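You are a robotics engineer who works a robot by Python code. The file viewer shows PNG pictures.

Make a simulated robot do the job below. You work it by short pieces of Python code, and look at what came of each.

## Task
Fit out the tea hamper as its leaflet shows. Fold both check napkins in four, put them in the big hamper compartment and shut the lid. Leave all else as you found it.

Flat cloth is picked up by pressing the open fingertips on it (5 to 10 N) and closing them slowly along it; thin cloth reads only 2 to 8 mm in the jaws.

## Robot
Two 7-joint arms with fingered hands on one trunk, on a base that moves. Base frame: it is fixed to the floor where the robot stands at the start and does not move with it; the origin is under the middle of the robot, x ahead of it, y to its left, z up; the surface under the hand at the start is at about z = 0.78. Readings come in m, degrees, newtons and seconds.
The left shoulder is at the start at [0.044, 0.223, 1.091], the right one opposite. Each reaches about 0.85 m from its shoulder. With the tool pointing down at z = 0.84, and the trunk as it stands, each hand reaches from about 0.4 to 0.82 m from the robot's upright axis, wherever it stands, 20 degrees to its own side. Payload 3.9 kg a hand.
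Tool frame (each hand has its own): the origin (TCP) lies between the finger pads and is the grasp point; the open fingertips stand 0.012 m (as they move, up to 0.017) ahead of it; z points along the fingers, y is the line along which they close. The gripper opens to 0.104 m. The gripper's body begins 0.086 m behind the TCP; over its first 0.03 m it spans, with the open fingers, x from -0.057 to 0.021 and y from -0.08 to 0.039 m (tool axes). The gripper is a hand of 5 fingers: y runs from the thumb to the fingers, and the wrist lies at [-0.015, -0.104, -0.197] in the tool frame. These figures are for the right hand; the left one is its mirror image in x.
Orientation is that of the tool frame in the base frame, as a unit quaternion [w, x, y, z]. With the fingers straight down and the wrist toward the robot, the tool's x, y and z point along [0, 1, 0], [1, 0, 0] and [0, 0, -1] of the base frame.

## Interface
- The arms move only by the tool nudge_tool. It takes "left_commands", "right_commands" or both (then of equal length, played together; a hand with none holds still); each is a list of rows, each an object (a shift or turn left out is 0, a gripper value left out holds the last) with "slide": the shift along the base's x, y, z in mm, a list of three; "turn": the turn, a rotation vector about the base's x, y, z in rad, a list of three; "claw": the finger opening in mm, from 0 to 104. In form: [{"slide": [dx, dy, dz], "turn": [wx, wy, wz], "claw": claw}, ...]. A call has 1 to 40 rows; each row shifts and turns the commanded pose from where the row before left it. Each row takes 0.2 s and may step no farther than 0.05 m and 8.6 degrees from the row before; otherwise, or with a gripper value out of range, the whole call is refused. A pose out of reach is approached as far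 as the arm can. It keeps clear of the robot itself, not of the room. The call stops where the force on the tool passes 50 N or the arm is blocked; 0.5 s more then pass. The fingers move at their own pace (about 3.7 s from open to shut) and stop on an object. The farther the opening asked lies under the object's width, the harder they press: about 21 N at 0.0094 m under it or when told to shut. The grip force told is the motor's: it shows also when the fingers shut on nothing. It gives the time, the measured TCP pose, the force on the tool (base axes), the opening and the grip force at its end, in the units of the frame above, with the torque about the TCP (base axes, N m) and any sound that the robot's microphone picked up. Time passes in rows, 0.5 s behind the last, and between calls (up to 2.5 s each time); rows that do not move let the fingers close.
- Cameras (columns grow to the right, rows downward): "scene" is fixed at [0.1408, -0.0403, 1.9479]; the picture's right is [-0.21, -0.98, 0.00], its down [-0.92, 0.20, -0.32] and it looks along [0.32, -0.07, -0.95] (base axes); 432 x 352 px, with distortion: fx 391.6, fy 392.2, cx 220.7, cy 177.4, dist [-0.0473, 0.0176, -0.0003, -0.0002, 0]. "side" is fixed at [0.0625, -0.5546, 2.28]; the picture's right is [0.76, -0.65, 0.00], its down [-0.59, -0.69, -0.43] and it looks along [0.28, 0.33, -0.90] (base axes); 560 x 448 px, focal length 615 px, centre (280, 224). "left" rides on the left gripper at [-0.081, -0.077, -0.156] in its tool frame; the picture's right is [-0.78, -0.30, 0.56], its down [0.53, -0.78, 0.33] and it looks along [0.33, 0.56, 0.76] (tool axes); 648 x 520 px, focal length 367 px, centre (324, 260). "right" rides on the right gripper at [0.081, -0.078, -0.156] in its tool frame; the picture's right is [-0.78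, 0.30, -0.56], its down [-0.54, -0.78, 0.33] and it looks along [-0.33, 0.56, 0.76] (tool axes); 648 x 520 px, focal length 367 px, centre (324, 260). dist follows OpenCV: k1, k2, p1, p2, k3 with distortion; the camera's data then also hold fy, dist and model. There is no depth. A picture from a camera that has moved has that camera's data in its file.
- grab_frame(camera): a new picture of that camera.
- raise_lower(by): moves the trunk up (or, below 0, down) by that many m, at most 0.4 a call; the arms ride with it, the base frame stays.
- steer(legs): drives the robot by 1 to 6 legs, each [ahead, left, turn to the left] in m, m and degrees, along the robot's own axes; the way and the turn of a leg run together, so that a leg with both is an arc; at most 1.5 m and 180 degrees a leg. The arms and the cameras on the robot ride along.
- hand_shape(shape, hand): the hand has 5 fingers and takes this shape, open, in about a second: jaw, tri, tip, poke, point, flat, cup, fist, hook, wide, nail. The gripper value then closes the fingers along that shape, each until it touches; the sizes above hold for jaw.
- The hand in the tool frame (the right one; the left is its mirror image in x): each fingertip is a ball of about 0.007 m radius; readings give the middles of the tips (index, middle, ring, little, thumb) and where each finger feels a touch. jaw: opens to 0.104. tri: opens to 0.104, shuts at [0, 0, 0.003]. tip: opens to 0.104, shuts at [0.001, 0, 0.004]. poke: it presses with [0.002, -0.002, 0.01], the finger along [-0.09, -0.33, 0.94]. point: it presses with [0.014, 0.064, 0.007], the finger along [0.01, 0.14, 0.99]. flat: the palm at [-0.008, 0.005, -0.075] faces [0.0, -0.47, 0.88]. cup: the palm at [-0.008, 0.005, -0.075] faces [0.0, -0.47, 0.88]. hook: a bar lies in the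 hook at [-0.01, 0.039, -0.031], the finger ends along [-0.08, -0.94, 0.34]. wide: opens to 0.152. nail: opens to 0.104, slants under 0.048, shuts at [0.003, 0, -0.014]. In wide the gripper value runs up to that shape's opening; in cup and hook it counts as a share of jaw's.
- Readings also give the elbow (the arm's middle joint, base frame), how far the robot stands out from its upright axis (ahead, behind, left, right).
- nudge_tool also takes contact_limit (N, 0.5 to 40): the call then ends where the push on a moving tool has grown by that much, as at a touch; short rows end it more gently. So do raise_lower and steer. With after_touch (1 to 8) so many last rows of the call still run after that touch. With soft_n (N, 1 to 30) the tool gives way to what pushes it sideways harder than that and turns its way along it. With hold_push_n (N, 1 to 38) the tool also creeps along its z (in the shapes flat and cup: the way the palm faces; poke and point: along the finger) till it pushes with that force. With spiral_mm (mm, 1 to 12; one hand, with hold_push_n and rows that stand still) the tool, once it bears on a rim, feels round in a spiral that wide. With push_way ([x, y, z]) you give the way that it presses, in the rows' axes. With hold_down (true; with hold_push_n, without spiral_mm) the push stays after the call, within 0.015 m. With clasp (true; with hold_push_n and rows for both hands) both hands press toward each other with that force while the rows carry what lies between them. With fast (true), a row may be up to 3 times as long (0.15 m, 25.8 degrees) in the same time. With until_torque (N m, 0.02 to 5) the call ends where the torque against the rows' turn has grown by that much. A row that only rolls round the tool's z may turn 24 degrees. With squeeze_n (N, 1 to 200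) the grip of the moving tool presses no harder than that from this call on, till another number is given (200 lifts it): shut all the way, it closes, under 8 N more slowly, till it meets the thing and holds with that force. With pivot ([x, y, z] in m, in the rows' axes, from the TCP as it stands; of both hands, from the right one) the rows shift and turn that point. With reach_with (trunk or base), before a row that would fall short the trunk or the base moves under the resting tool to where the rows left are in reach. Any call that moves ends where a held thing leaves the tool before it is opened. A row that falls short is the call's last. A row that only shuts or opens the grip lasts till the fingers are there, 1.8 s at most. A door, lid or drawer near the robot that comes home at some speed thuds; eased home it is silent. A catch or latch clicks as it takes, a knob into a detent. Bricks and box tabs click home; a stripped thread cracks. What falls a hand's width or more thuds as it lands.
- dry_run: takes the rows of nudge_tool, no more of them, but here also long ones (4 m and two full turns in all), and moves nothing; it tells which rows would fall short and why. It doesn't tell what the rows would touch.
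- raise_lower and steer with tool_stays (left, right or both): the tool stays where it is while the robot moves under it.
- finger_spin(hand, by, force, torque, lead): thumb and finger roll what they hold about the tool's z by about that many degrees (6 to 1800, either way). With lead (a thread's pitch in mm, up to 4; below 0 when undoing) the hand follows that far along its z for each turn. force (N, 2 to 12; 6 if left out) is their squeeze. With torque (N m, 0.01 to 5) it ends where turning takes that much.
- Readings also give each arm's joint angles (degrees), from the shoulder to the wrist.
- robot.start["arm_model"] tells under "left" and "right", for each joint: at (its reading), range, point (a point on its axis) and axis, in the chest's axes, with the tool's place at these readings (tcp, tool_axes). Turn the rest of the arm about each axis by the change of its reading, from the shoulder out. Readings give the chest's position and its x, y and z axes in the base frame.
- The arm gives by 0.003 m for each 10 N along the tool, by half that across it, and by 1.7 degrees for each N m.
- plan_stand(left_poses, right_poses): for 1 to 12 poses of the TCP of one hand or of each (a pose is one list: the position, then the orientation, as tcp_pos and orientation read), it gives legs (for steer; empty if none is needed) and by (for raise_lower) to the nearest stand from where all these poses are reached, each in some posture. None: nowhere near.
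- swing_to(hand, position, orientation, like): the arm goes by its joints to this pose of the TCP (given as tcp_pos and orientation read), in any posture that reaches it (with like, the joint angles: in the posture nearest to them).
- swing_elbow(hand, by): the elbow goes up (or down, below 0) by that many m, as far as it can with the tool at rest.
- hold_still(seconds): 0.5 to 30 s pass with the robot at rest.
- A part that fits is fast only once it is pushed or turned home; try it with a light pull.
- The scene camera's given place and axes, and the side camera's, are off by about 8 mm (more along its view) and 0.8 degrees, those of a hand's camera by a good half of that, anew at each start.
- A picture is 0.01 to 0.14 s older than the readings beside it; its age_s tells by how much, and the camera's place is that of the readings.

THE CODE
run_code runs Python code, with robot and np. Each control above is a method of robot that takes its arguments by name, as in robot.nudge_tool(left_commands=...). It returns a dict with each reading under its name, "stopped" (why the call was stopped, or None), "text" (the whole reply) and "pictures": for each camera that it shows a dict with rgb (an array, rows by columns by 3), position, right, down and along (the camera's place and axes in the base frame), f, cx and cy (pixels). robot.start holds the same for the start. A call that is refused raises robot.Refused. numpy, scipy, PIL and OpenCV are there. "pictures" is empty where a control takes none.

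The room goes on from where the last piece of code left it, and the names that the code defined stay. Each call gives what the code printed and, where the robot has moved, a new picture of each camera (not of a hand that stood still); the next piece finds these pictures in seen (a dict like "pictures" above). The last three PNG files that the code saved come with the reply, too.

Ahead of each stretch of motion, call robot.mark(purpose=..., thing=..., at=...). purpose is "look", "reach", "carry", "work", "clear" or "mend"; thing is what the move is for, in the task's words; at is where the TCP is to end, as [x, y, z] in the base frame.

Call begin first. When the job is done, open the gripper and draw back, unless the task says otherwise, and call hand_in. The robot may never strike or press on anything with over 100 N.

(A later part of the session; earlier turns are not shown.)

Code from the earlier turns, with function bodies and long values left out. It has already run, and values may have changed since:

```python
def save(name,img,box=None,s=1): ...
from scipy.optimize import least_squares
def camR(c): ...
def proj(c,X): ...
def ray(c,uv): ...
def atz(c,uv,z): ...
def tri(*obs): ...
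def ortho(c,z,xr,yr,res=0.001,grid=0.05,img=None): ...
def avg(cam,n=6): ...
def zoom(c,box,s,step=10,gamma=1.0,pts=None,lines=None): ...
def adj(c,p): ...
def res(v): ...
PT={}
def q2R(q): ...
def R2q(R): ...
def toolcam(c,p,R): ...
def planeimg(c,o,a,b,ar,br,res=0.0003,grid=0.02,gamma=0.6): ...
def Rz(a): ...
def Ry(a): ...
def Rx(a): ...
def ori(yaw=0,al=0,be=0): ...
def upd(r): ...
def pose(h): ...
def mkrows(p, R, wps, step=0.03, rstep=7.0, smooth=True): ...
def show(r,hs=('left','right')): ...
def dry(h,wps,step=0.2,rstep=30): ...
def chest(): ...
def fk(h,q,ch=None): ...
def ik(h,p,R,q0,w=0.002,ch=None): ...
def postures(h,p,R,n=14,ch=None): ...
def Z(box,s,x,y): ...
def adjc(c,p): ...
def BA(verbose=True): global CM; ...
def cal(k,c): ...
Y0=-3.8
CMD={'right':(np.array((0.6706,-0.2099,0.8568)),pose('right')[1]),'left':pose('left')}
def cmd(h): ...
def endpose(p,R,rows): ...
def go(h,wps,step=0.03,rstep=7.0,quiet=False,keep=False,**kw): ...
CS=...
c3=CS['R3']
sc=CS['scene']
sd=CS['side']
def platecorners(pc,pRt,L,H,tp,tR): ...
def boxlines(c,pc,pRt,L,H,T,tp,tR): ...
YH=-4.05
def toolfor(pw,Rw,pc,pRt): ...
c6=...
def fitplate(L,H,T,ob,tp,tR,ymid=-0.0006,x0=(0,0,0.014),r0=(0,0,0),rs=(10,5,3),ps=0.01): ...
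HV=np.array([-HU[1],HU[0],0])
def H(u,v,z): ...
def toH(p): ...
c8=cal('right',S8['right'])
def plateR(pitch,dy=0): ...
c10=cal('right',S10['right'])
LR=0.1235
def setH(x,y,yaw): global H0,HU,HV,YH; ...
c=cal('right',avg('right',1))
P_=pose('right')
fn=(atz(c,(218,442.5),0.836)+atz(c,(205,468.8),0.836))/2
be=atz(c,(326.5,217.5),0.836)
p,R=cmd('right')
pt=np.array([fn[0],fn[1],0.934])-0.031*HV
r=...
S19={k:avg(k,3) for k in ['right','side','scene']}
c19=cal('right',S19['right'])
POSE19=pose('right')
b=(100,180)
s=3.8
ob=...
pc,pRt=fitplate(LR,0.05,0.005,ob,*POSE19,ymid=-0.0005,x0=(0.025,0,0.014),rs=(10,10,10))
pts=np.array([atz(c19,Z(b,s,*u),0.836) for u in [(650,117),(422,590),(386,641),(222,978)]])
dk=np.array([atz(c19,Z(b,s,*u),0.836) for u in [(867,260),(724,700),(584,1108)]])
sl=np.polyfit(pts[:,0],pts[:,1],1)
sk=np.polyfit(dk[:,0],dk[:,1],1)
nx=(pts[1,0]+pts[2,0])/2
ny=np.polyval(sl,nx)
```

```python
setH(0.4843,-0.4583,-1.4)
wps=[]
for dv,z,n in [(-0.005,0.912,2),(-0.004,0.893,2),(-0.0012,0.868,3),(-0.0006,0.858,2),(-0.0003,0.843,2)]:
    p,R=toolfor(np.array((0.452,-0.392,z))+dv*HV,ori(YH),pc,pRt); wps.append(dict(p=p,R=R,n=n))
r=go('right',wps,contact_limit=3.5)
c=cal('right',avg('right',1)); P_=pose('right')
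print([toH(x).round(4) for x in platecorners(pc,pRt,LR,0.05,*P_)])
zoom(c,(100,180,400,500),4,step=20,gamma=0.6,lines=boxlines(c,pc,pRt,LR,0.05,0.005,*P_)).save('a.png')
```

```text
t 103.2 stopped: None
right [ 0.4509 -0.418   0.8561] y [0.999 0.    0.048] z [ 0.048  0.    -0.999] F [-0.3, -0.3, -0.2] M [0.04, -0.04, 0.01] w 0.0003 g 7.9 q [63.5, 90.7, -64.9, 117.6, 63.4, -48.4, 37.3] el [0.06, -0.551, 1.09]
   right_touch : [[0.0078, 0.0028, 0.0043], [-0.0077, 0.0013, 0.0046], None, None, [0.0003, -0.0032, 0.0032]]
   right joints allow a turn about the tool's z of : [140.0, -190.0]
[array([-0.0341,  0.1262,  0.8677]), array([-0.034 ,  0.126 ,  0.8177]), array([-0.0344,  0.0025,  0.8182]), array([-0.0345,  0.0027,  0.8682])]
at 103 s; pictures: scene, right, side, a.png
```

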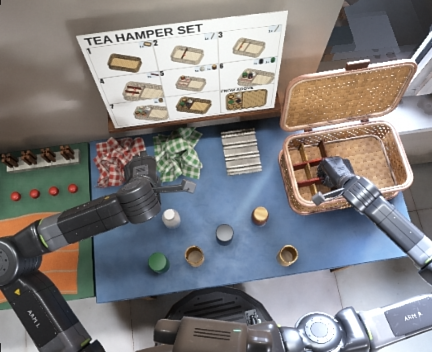

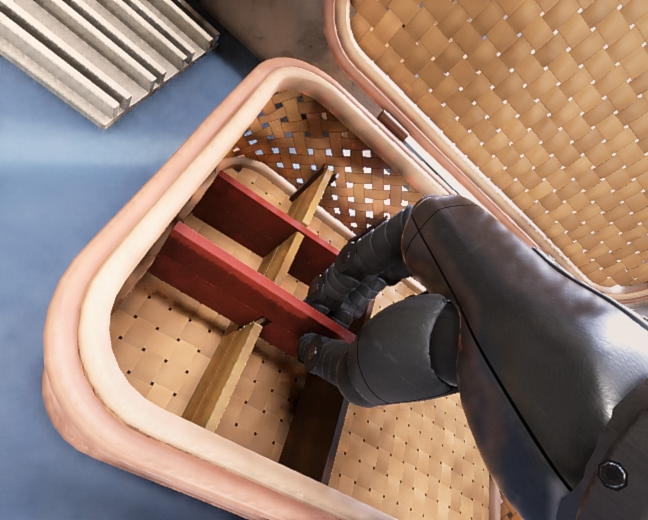

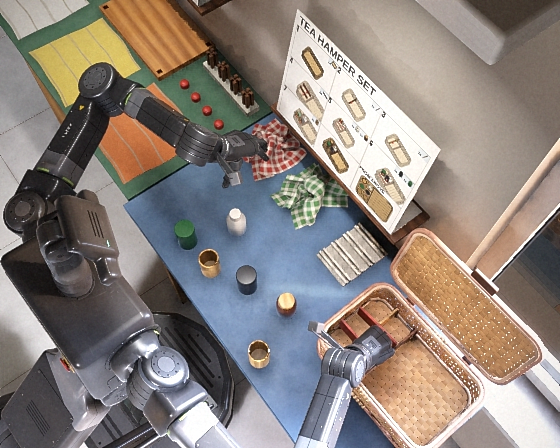

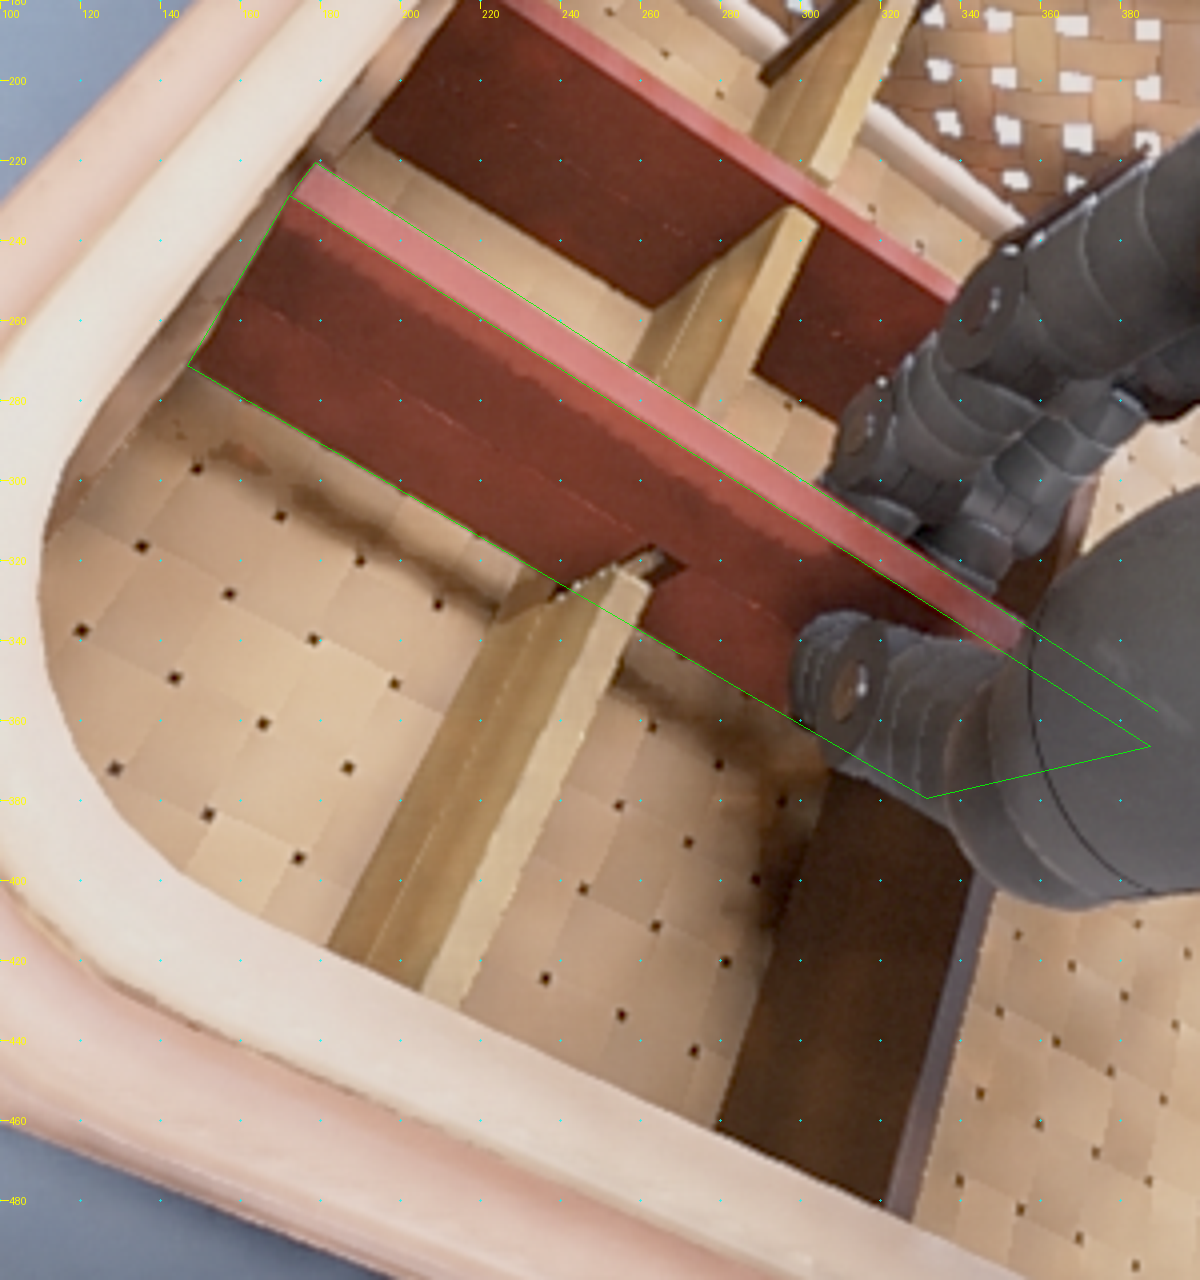

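```python
p,R=cmd('right')
r=go('right',[dict(p=p+[0.0007,0,-0.006],n=1),dict(p=p+[0.0007,0,-0.036],n=6)],contact_limit=4)
c=cal('right',avg('right',2)); P_=pose('right'); cH=c
print([toH(x).round(4) for x in platecorners(pc,pRt,LR,0.05,*P_)])
zoom(c,(100,120,400,480),3.6,step=20,gamma=0.6,lines=boxlines(c,pc,pRt,LR,0.05,0.005,*P_)).save('a.png')
```

```text
t 105.4 stopped: stopped in row 7 (right hand): the force on the tool changed by as much as was asked; the commanded pose now lies on the row's line, as far along as the tool got
right [ 0.4515 -0.4176  0.8251] y [ 0.999 -0.     0.049] z [ 0.049  0.001 -0.999] F [-0.5, 0.0, 0.4] M [0.04, -0.05, 0.02] w 0.0005 g 7.9 q [60.2, 89.5, -67.1, 116.5, 58.4, -44.3, 40.4] el [0.066, -0.55, 1.084]
   right_touch : [[0.0086, 0.0021, 0.0037], [-0.0082, 0.0016, 0.0036], None, None, [0.0004, -0.003, 0.0035]]
   right joints allow a turn about the tool's z of : [140.0, -190.0]
   stopped in row 7 (right hand) : the force on the tool changed by as much as was asked; the commanded pose now lies on the row's line, as far along as the tool got
[array([-0.0335,  0.1266,  0.8368]), array([-0.0334,  0.1265,  0.7868]), array([-0.0338,  0.003 ,  0.7871]), array([-0.0339,  0.0031,  0.8371])]
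at 105 s; pictures: scene, right, side, a.png
```

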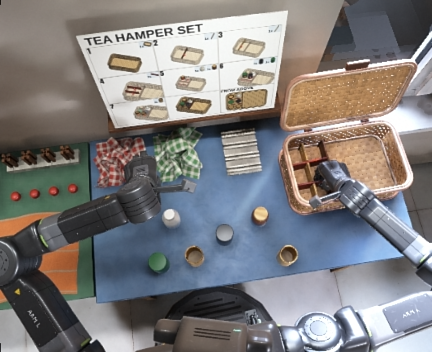

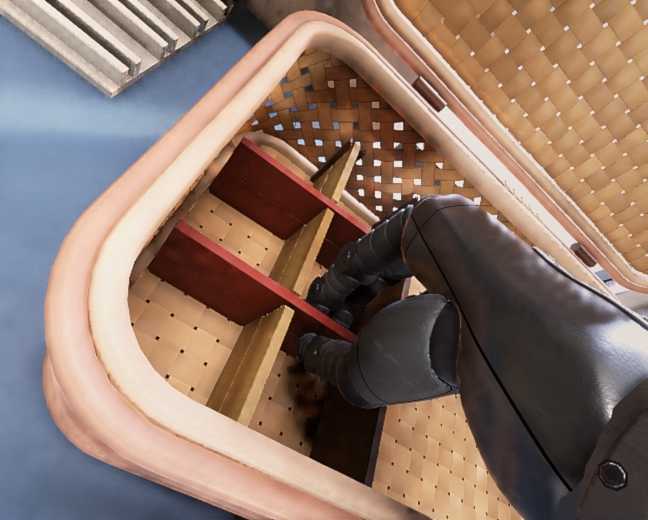

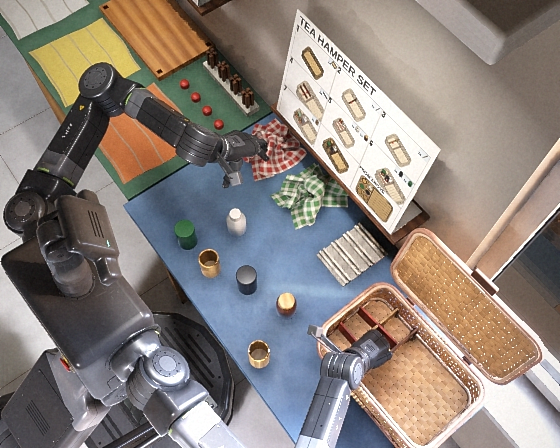

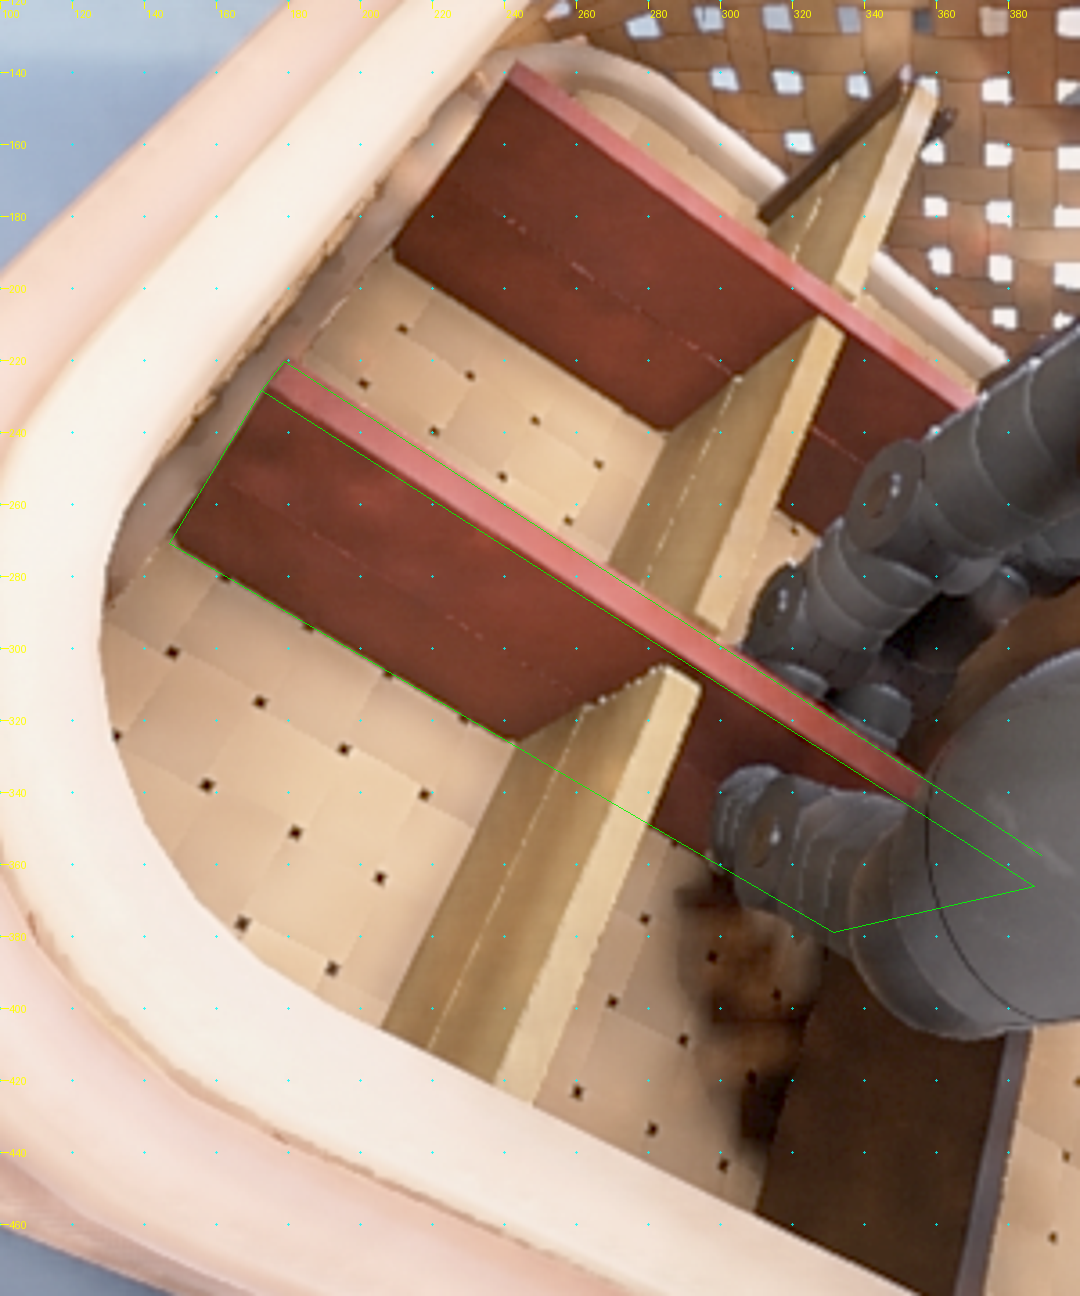

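```python
def cyl_lines(c,x,y,prof):
    th=np.linspace(0,2*np.pi,50); return [proj(c,np.stack([x+r*np.cos(th),y+r*np.sin(th),np.full(50,z)],1)) for r,z in prof]
for n in ('jar','bottle','grey','green','cupL','cupR'): print(n,PT[n])
zoom(c8,(0,0,380,210),3.6,step=20,gamma=0.6).save('a.png')
zoom(c6,(0,0,380,210),3.6,step=20,gamma=0.6).save('b.png')
zoom(c10,(0,0,380,170),3.6,step=20,gamma=0.6).save('c.png')
```

```text
jar [ 0.3863 -0.2085  0.8586]
bottle [0.436  0.047  0.8717]
grey [ 0.354  -0.0963  0.8613]
green [0.3149 0.102  0.863 ]
cupL [ 0.3122 -0.0005  0.8585]
cupR [ 0.2591 -0.2575  0.858 ]
at 105 s; pictures: a.png, b.png, c.png
```

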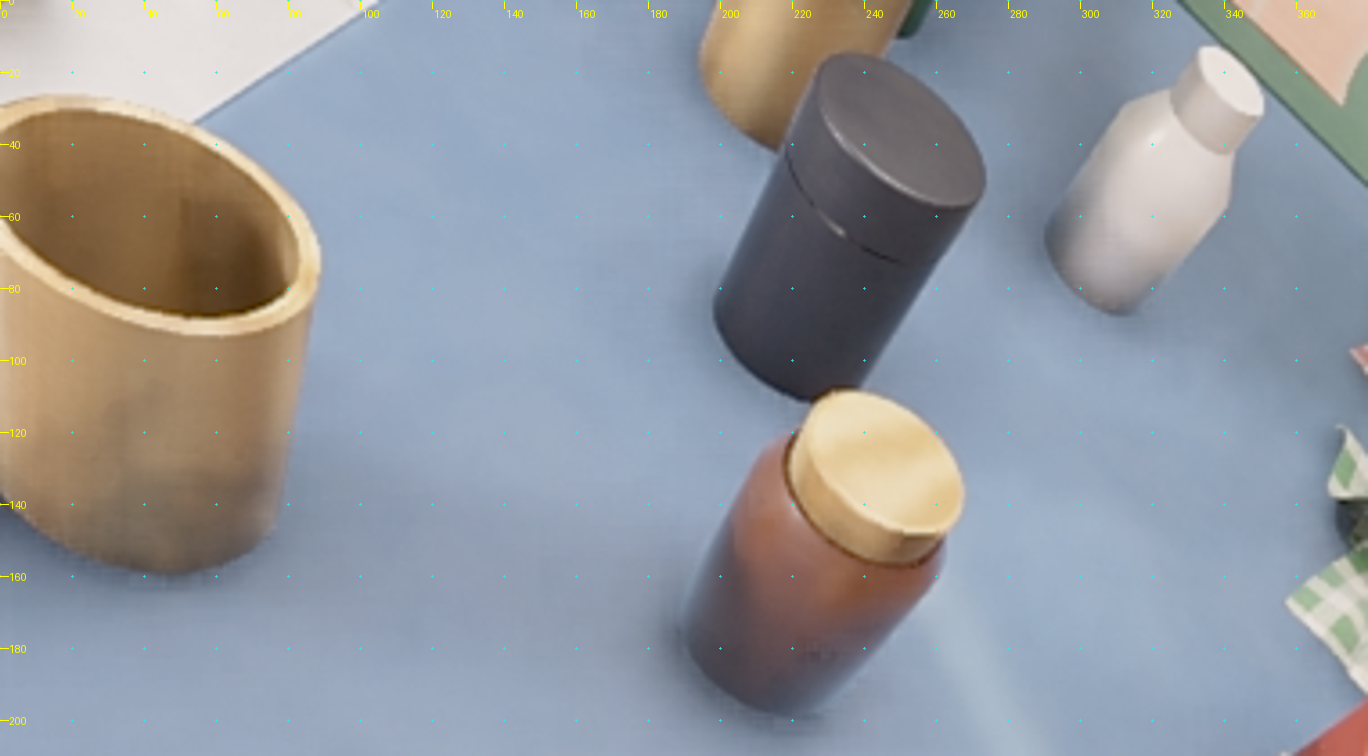

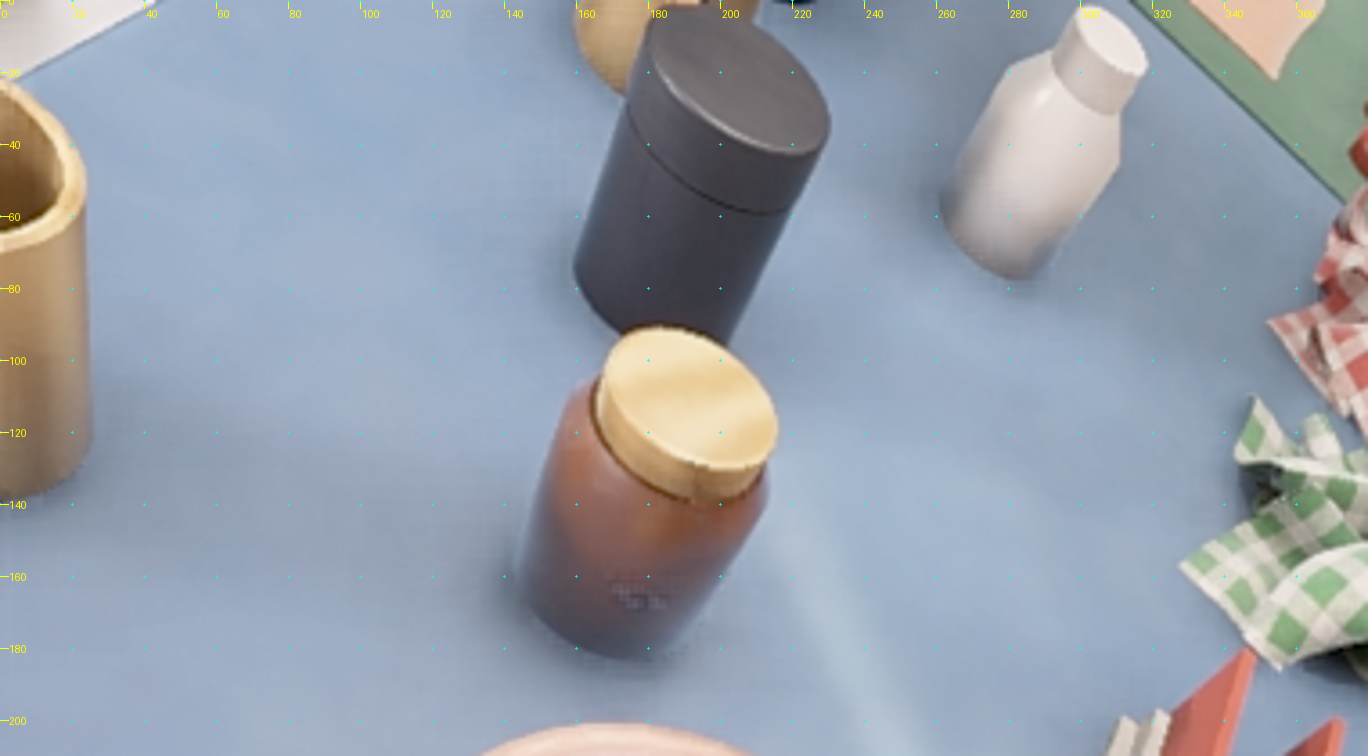

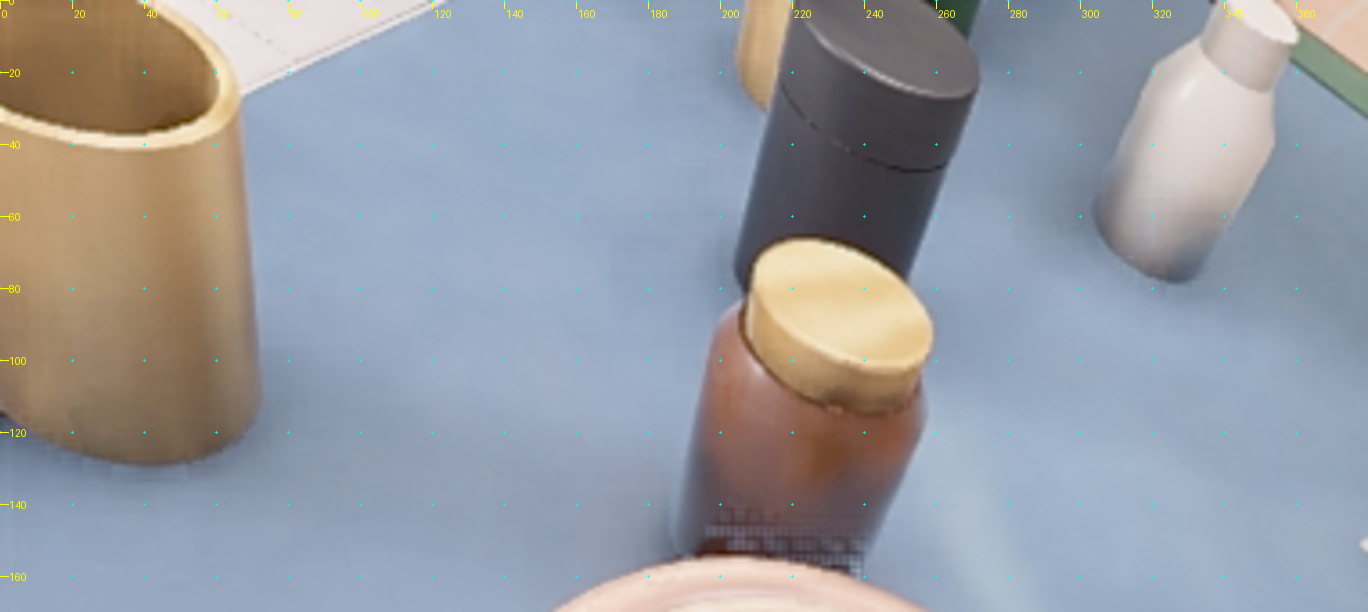

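```python
s=3.6
def T(*o):
    X,e=tri(*[(c,np.array(u)) for c,u in o]); print(X,e); return X
IT={}
IT['jar']=T((c8,(884/s,464/s)),(c6,(690/s,397/s)),(c10,(843/s,305/s)),(c3,(247.6,67.6)),(CS['right'],(80.3,389.7)),(sc,(260.9,213.4)))
IT['bottle']=T((c8,(1230/s,82/s)),(c6,(1111/s,41/s)),(CS['left'],(481,425)),(sc,(169.1,214.3)),(sd,(235,213.6)))
IT['black']=T((c8,(901/s,130/s)),(c6,(740/s,78/s)),(sc,(224.9,232.9)),(sd,(246.4,274.9)))
IT['cupR']=T((c8,(138/s,213/s)),(sc,(288.9,254)),(sd,(259,350.1)))
IT['cupL']=PT['cupL'];IT['green']=PT['green']
L=[]
for n,pr in dict(jar=[(0.0205,0),(0.0205,-0.012),(0.025,-0.022),(0.025,-0.079)],bottle=[(0.0135,0),(0.0135,-0.015),(0.024,-0.035),(0.024,-0.091)],black=[(0.025,0),(0.025,-0.081)],cupR=[(0.025,0),(0.0215,0),(0.024,-0.078)],cupL=[(0.024,-0.078)],green=[(0.025,-0.081)]).items():
    X=IT[n]; L+=cyl_lines(c8,X[0],X[1],[(r,X[2]+z) for r,z in pr])
zoom(c8,(0,0,380,210),3.6,step=20,gamma=0.6,lines=L).save('a.png')
```

```text
[ 0.3861 -0.2088  0.8596] [[0.6, -0.1], [0.6, 1.2], [-0.0, 0.3], [0.4, -0.7], [0.4, 0.4], [0.0, 0.4]]
[0.4364 0.0475 0.8703] [[0.2, -0.1], [-0.2, -0.0], [-0.6, -0.2], [0.0, 0.2], [0.2, 0.0]]
[ 0.3538 -0.0963  0.8625] [[0.2, -0.0], [-0.4, 0.1], [0.0, -0.1], [-0.2, -0.0]]
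[ 0.2585 -0.258   0.8571] [[3.3, 0.4], [0.2, 0.2], [-0.0, 0.4]]
at 105 s; pictures: a.png
```

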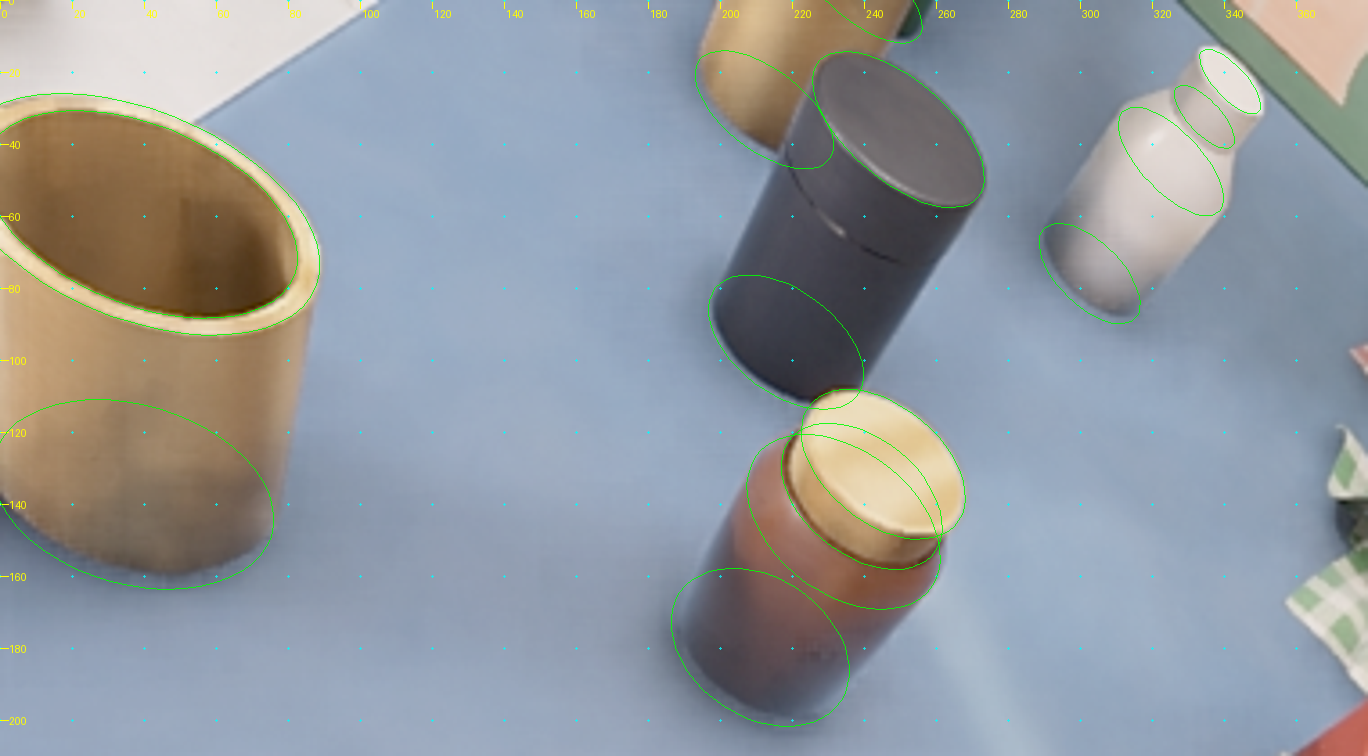

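```python
def go2(wl,wr,step=0.03,rstep=7.0,quiet=False,**kw):
    (pl,Rl),(pr,Rr)=cmd('left'),cmd('right')
    a=mkrows(pl,Rl,wl,step,rstep); b=mkrows(pr,Rr,wr,step,rstep); n=max(len(a),len(b))
    z={'slide':[0,0,0]}; a+=[z]*(n-len(a)); b+=[z]*(n-len(b))
    r=upd(robot.nudge_tool(left_commands=a,right_commands=b,**kw))
    m=bool(r.get('stopped') or any(k in kw for k in('hold_push_n','soft_n')))
    CMD['left']=pose('left') if m else endpose(pl,Rl,a); CMD['right']=pose('right') if m else endpose(pr,Rr,b)
    if not quiet: show(r)
    return r
def tcp_for(tip,R): return np.array(tip,float)-R@np.array((0,0,0.0035))
Rj=ori(10,0,28); gj=tcp_for(IT['jar']+[0,0,-0.0052],Rj)
Rp=ori(YH-48,0,28)
dry('right',[dict(p=(0.45,-0.41,0.91)),dict(p=gj+[0,0,0.05],R=Rj),dict(p=gj),dict(p=gj+[0,0,0.12]),dict(p=H(0.065,0.095,0.975),R=Rp),dict(p=H(0.065,0.095,0.86))])
```

```text
8 every row is in reach
right fingertips at the last pose, as now bent (base frame): [[0.563, -0.364, 0.86], [0.551, -0.373, 0.852], [0.509, -0.396, 0.905], [0.498, -0.403, 0.904], [0.546, -0.357, 0.857]]
at 105 s; pictures: scene, side
```

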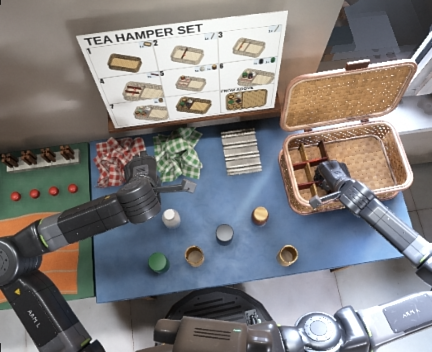

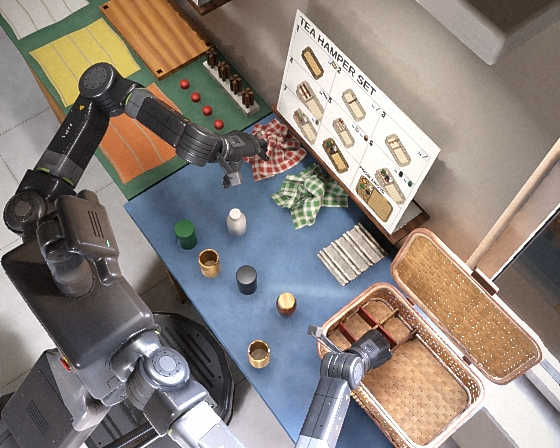

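```python
robot.mark(purpose='clear',thing='red divider',at=[0.45,-0.415,0.92])
p,R=cmd('right')
r=go('right',[dict(claw=22,n=1)],quiet=True)
robot.mark(purpose='reach',thing='amber jar',at=gj.tolist())
pl,Rl=cmd('left')
r=go2([dict(p=(0.50,0.27,1.02),n=14)],[dict(p=p+[0,0,0.02],n=1),dict(p=(0.45,-0.415,0.895),R=ori(0,1,3),n=3),dict(p=(0.44,-0.385,0.925),R=ori(2,0,9),n=2,claw=62),dict(p=(0.41,-0.29,0.93),R=ori(6,0,20),n=4),dict(p=gj+[0,-0.008,0.05],R=Rj,n=4),dict(p=gj+[0,0,0.028],n=2)])
c=cal('right',avg('right',2))
X=IT['jar']
zoom(c,(150,180,480,480),3.6,step=20,gamma=0.6,lines=cyl_lines(c,X[0],X[1],[(0.0205,X[2])])).save('a.png')
```

```text
t 111.6 stopped: None
left [0.4988 0.2705 1.0214] y [ 1.    -0.003 -0.004] z [-0.004  0.001 -1.   ] F [-0.2, -0.1, 0.6] M [0.02, 0.01, 0.0] w 0.1037 g 0.1 q [101.1, 61.9, -70.4, 113.7, 72.6, -87.3, 49.5] el [0.214, 0.503, 1.11]
right [ 0.3858 -0.2105  0.8848] y [ 0.984  0.177 -0.001] z [-0.084  0.465 -0.881] F [-0.7, -0.1, -0.7] M [0.07, -0.13, -0.07] w 0.0627 g 0.1 q [59.9, 84.7, -60.2, 134.2, 76.0, -42.4, 51.4] el [0.088, -0.548, 1.07]
   left joints allow a turn about the tool's z of : [170.0, -150.0]
   right joints allow a turn about the tool's z of : [120.0, -210.0]
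at 112 s; pictures: scene, right, left, side, a.png
```

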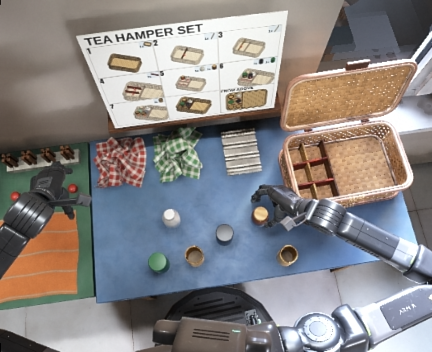

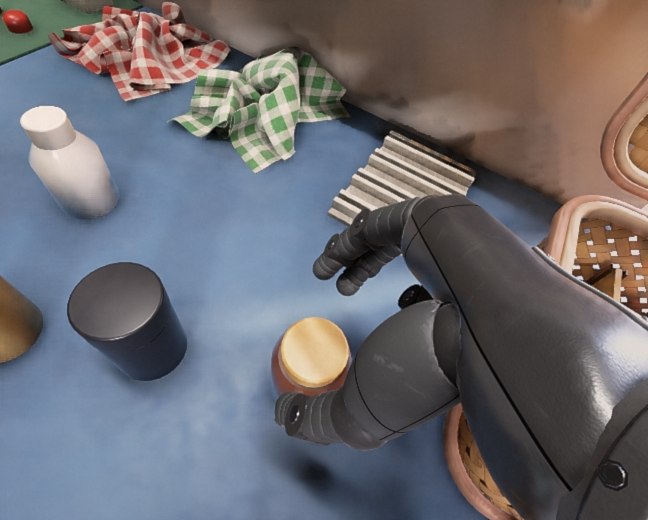

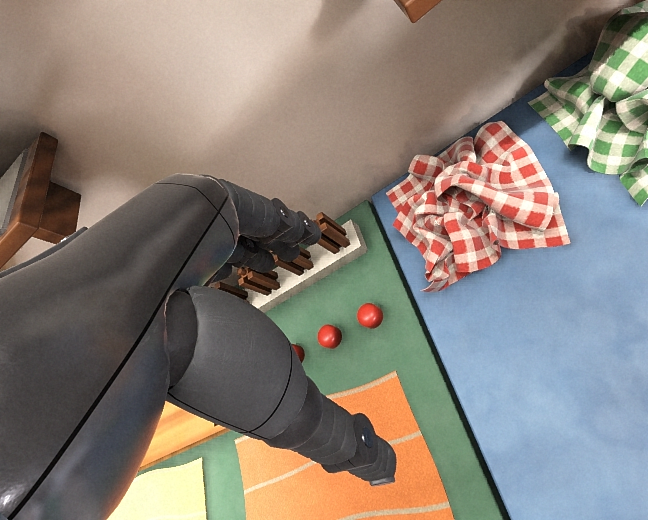

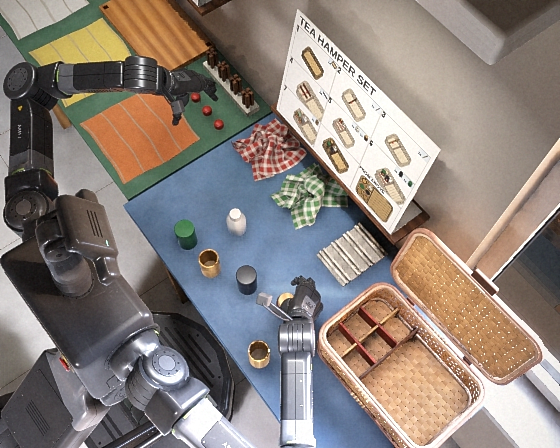

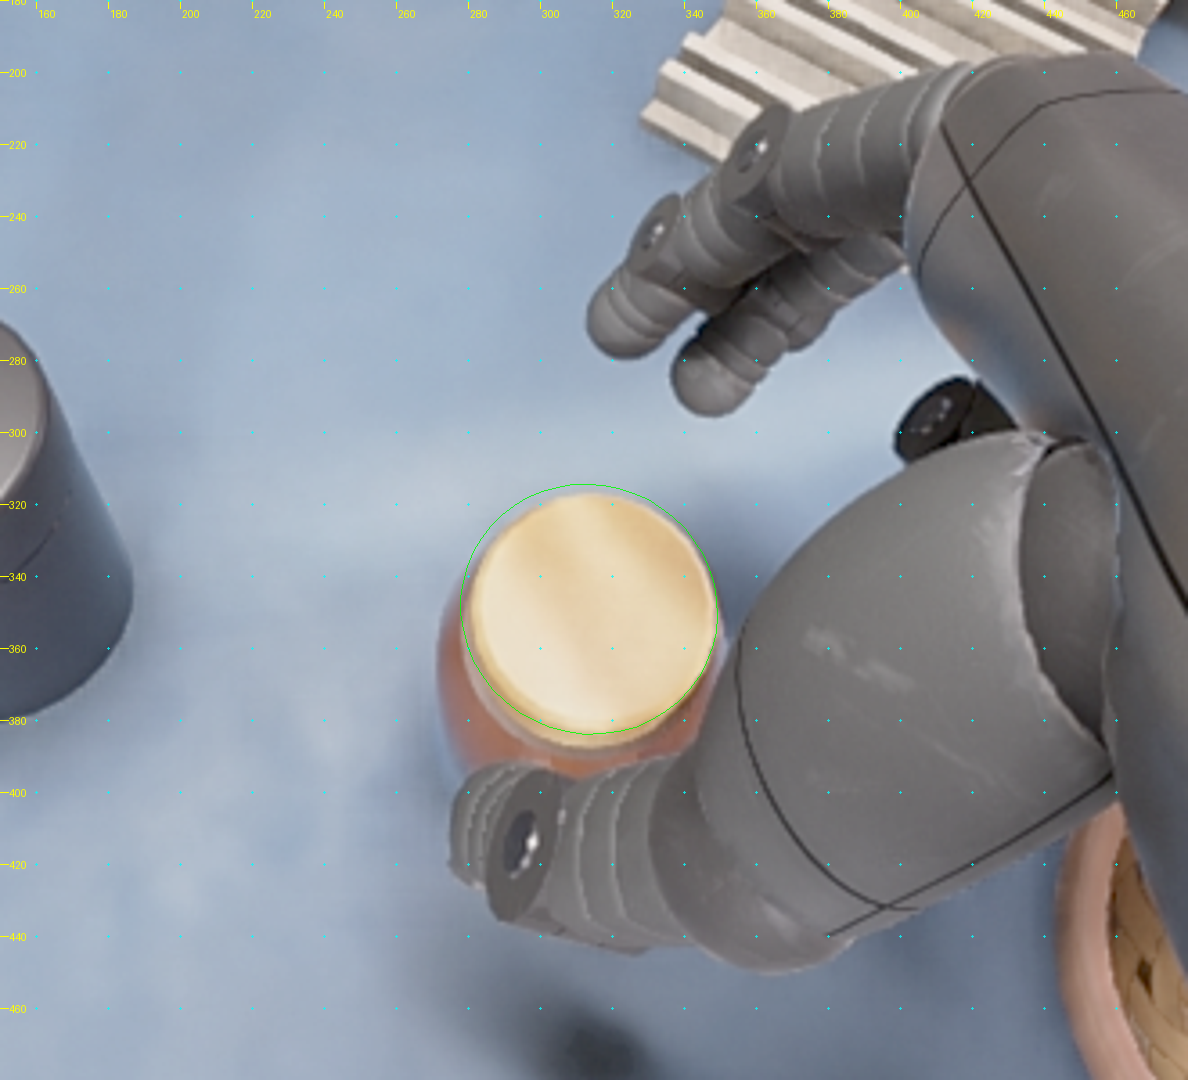

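```python
SG={k:avg(k,4) for k in ['side','scene','left']}; cJ=c
gj2=gj+[-0.0008,0,-0.0003]
r=go('right',[dict(p=gj2,n=3)],quiet=True)
r=go('right',[dict(claw=0,n=1)],squeeze_n=10)
if r['right_grasp_force']<5: r=go('right',[dict(n=3)])
print(r['right_fingertips'])
robot.mark(purpose='carry',thing='amber jar',at=H(0.065,0.095,0.862).tolist())
if r['right_grasp_force']>5:
    r=go('right',[dict(p=gj2+[0,0,0.012],n=1),dict(p=gj2+[0.003,0,0.06],n=2)])
zoom(SG['side'],(310,270,440,390),9).save('a.png')
c=cal('right',avg('right',1));zoom(c,(150,180,480,480),3.6,step=20,gamma=0.6).save('b.png')
```

```text
t 114.7 stopped: None
right [ 0.3847 -0.2107  0.8566] y [ 0.984  0.177 -0.001] z [-0.084  0.465 -0.881] F [-0.8, 0.1, 0.4] M [0.07, -0.08, -0.04] w 0.0339 g 9.9 q [56.2, 84.0, -62.6, 133.3, 70.6, -38.5, 52.4] el [0.089, -0.547, 1.064]
   left_mean force : [0.04, -0.02, 0.58]
   right_mean force : [-0.39, -0.11, -0.26]
   right_touch : [[0.0074, 0.0166, 0.0029], [-0.0087, 0.0212, 0.0094], None, None, [0.0009, -0.0203, 0.0033]]
   right joints allow a turn about the tool's z of : [120.0, -10.0]
[[0.0087, 0.0221, 0.0039], [-0.0089, 0.0241, 0.0037], [-0.0252, -0.007, -0.0609], [-0.0358, -0.0085, -0.067], [0.0001, -0.0244, 0.0024]]
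t 115.8 stopped: None
right [ 0.3876 -0.2109  0.9171] y [ 0.984  0.178 -0.002] z [-0.085  0.464 -0.882] F [-0.4, -0.1, -2.5] M [0.1, -0.1, -0.03] w 0.0334 g 10.4 q [62.9, 84.7, -55.9, 134.4, 81.9, -47.5, 50.5] el [0.089, -0.548, 1.074]
   right_touch : [[0.0069, 0.0182, 0.003], [-0.008, 0.02, 0.0096], None, None, [0.0003, -0.0194, 0.0021]]
   right joints allow a turn about the tool's z of : [120.0, -210.0]
at 116 s; pictures: scene, right, side, a.png, b.png
```

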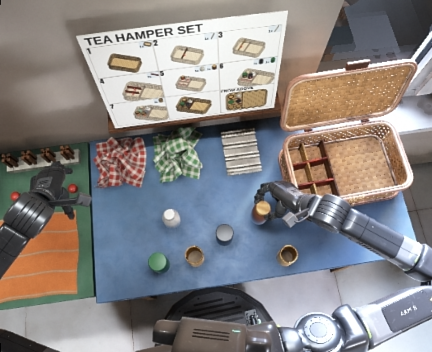

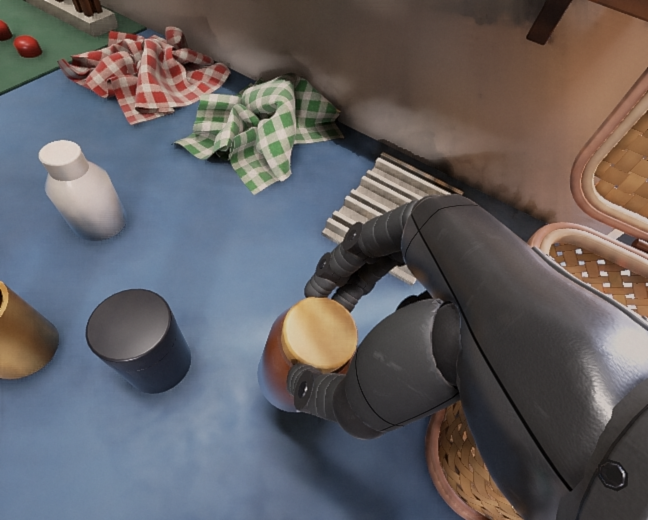

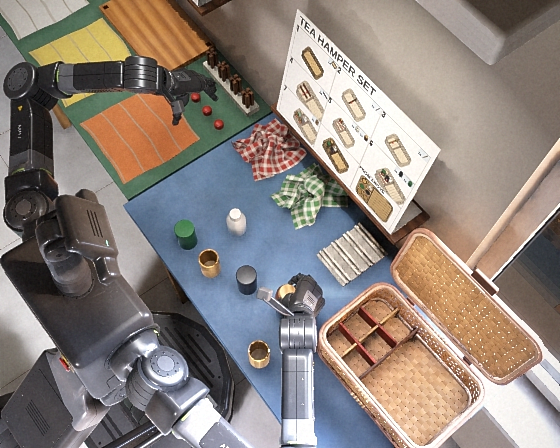

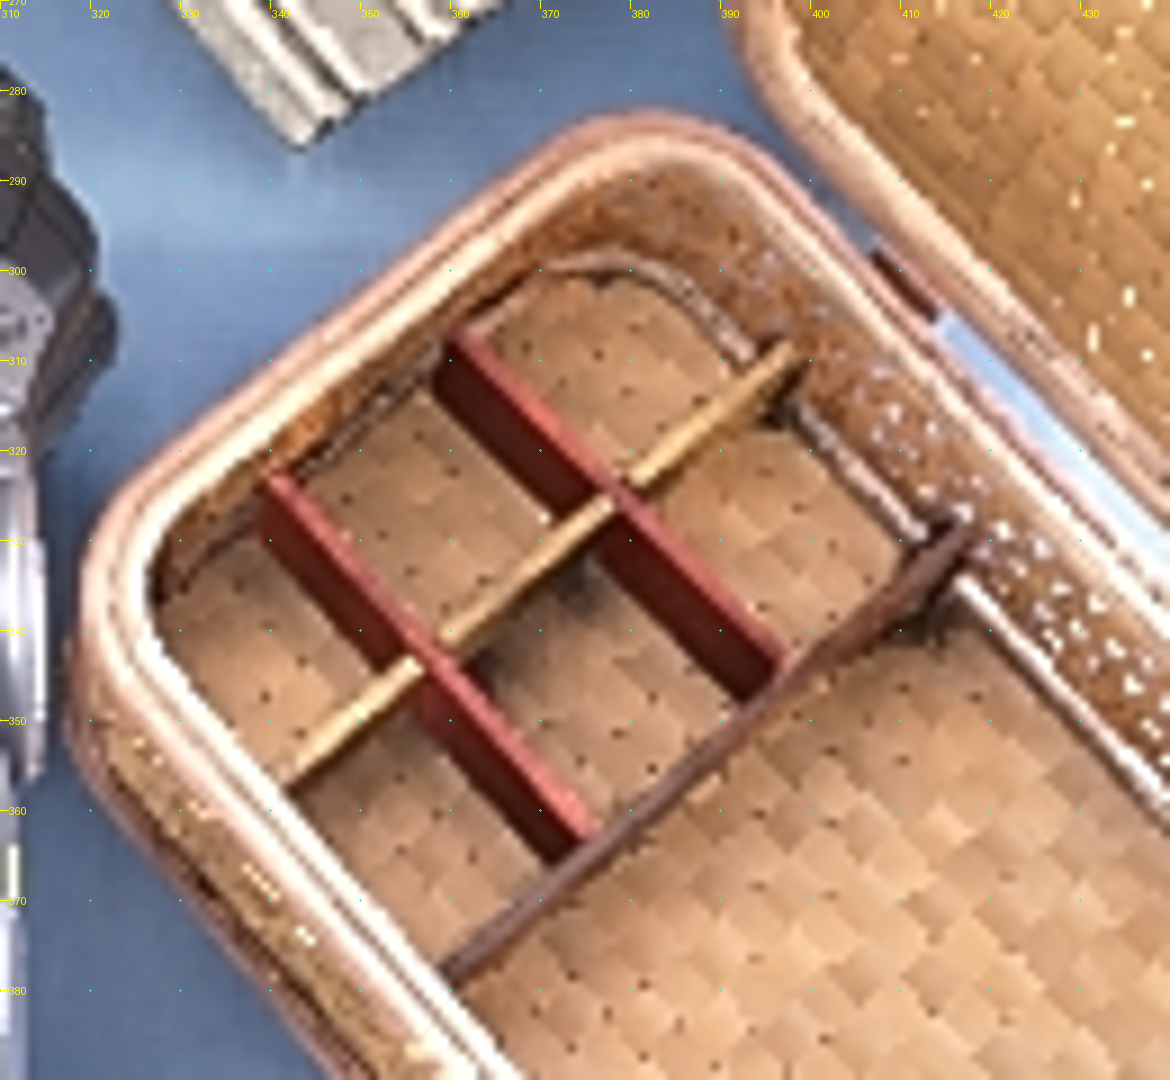

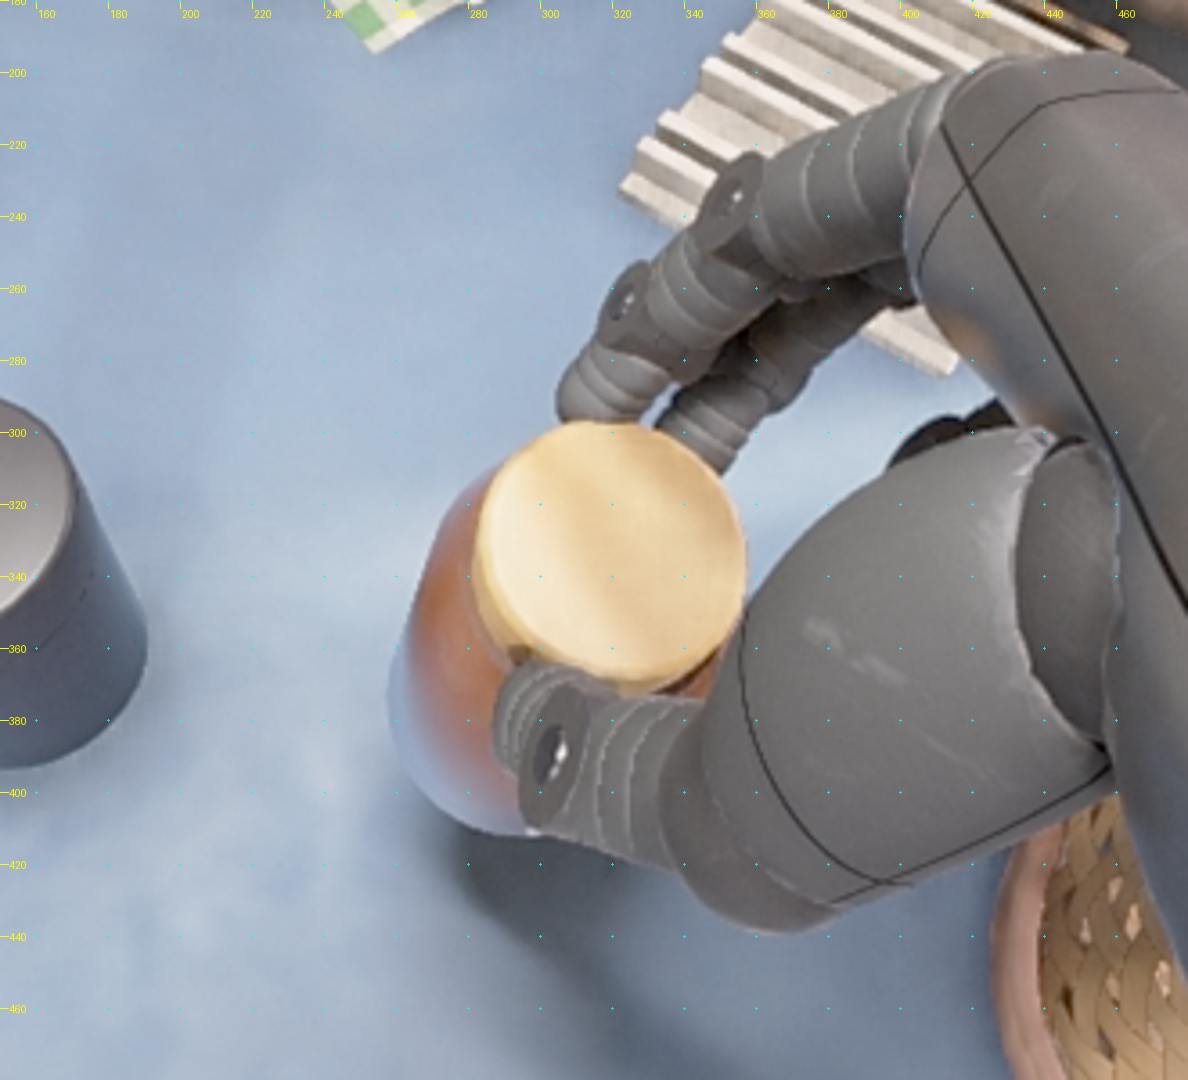

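```python
def circ(top,ax,r,d,n=180):
    a=np.cross(ax,[0.3,0.9,0.1]);a/=np.linalg.norm(a);b=np.cross(ax,a);th=np.linspace(0,2*np.pi,n)
    return top+ax*d+r*(np.outer(np.cos(th),a)+np.outer(np.sin(th),b))
def dcurve(C,u):
    A=C[:-1];B=C[1:];t=np.clip(((u-A)*(B-A)).sum(1)/((B-A)**2).sum(1),0,1);return np.min(np.linalg.norm(A+t[:,None]*(B-A)-u,axis=1))
def fitcyl(ob,top0,ps=0.003,ax0=(0,0)):
    # ob: (cam, r, depth, [uv], sigma); returns top, down axis (world)
    def un(v): ax=np.array([v[3],v[4],-1.]);return v[:3],ax/np.linalg.norm(ax)
    def f(v):
        top,ax=un(v);r=[]
        for c,rad,d,us,sg in ob:
            C=proj(c,circ(top,ax,rad,d)); r+=[dcurve(C,np.array(u))/sg for u in us]
        return np.r_[r,(v[:3]-top0)/ps,v[3:]/0.3]
    s=least_squares(f,np.r_[top0,ax0],x_scale=[.001,.001,.001,.02,.02]); top,ax=un(s.x)
    print('top',top,'axis',ax,'tilt',np.degrees(np.arccos(-ax[2])).round(1),'rms',np.sqrt(np.mean(s.fun[:-5]**2)).round(2)); return top,ax
b=(150,180);s=3.6;P_=pose('right')
ob=[(c,0.0203,0,[Z(b,s,*u) for u in [(610,421),(700,447),(746,565),(720,640),(620,680),(530,635),(482,540),(520,455)]],0.6),(c,0.0238,0.073,[Z(b,s,*u) for u in [(388,700),(410,775),(470,825),(530,836)]],1.0)]
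top,ax=fitcyl(ob,P_[0]+[0,0.001,0.0025],ax0=(-0.05,0.2))
ln=lambda cc,top,ax,pr:[proj(cc,circ(top,ax,r,d)) for r,d in pr]
JP=[(0.0203,0),(0.0203,0.011),(0.0247,0.022),(0.0238,0.073)]
zoom(c,(150,180,480,480),3.6,step=20,gamma=0.6,lines=ln(c,top,ax,JP)).save('a.png')
zoom(avg('scene',3),(235,180,295,240),12,lines=ln(sc,top,ax,JP)).save('b.png')
zoom(avg('side',3),(255,265,335,345),10,lines=ln(sd,top,ax,JP)).save('c.png')
```

```text
top [ 0.3902 -0.2105  0.9144] axis [-0.112   0.1147 -0.9871] tilt 9.2 rms 1.55
at 116 s; pictures: a.png, b.png, c.png
```

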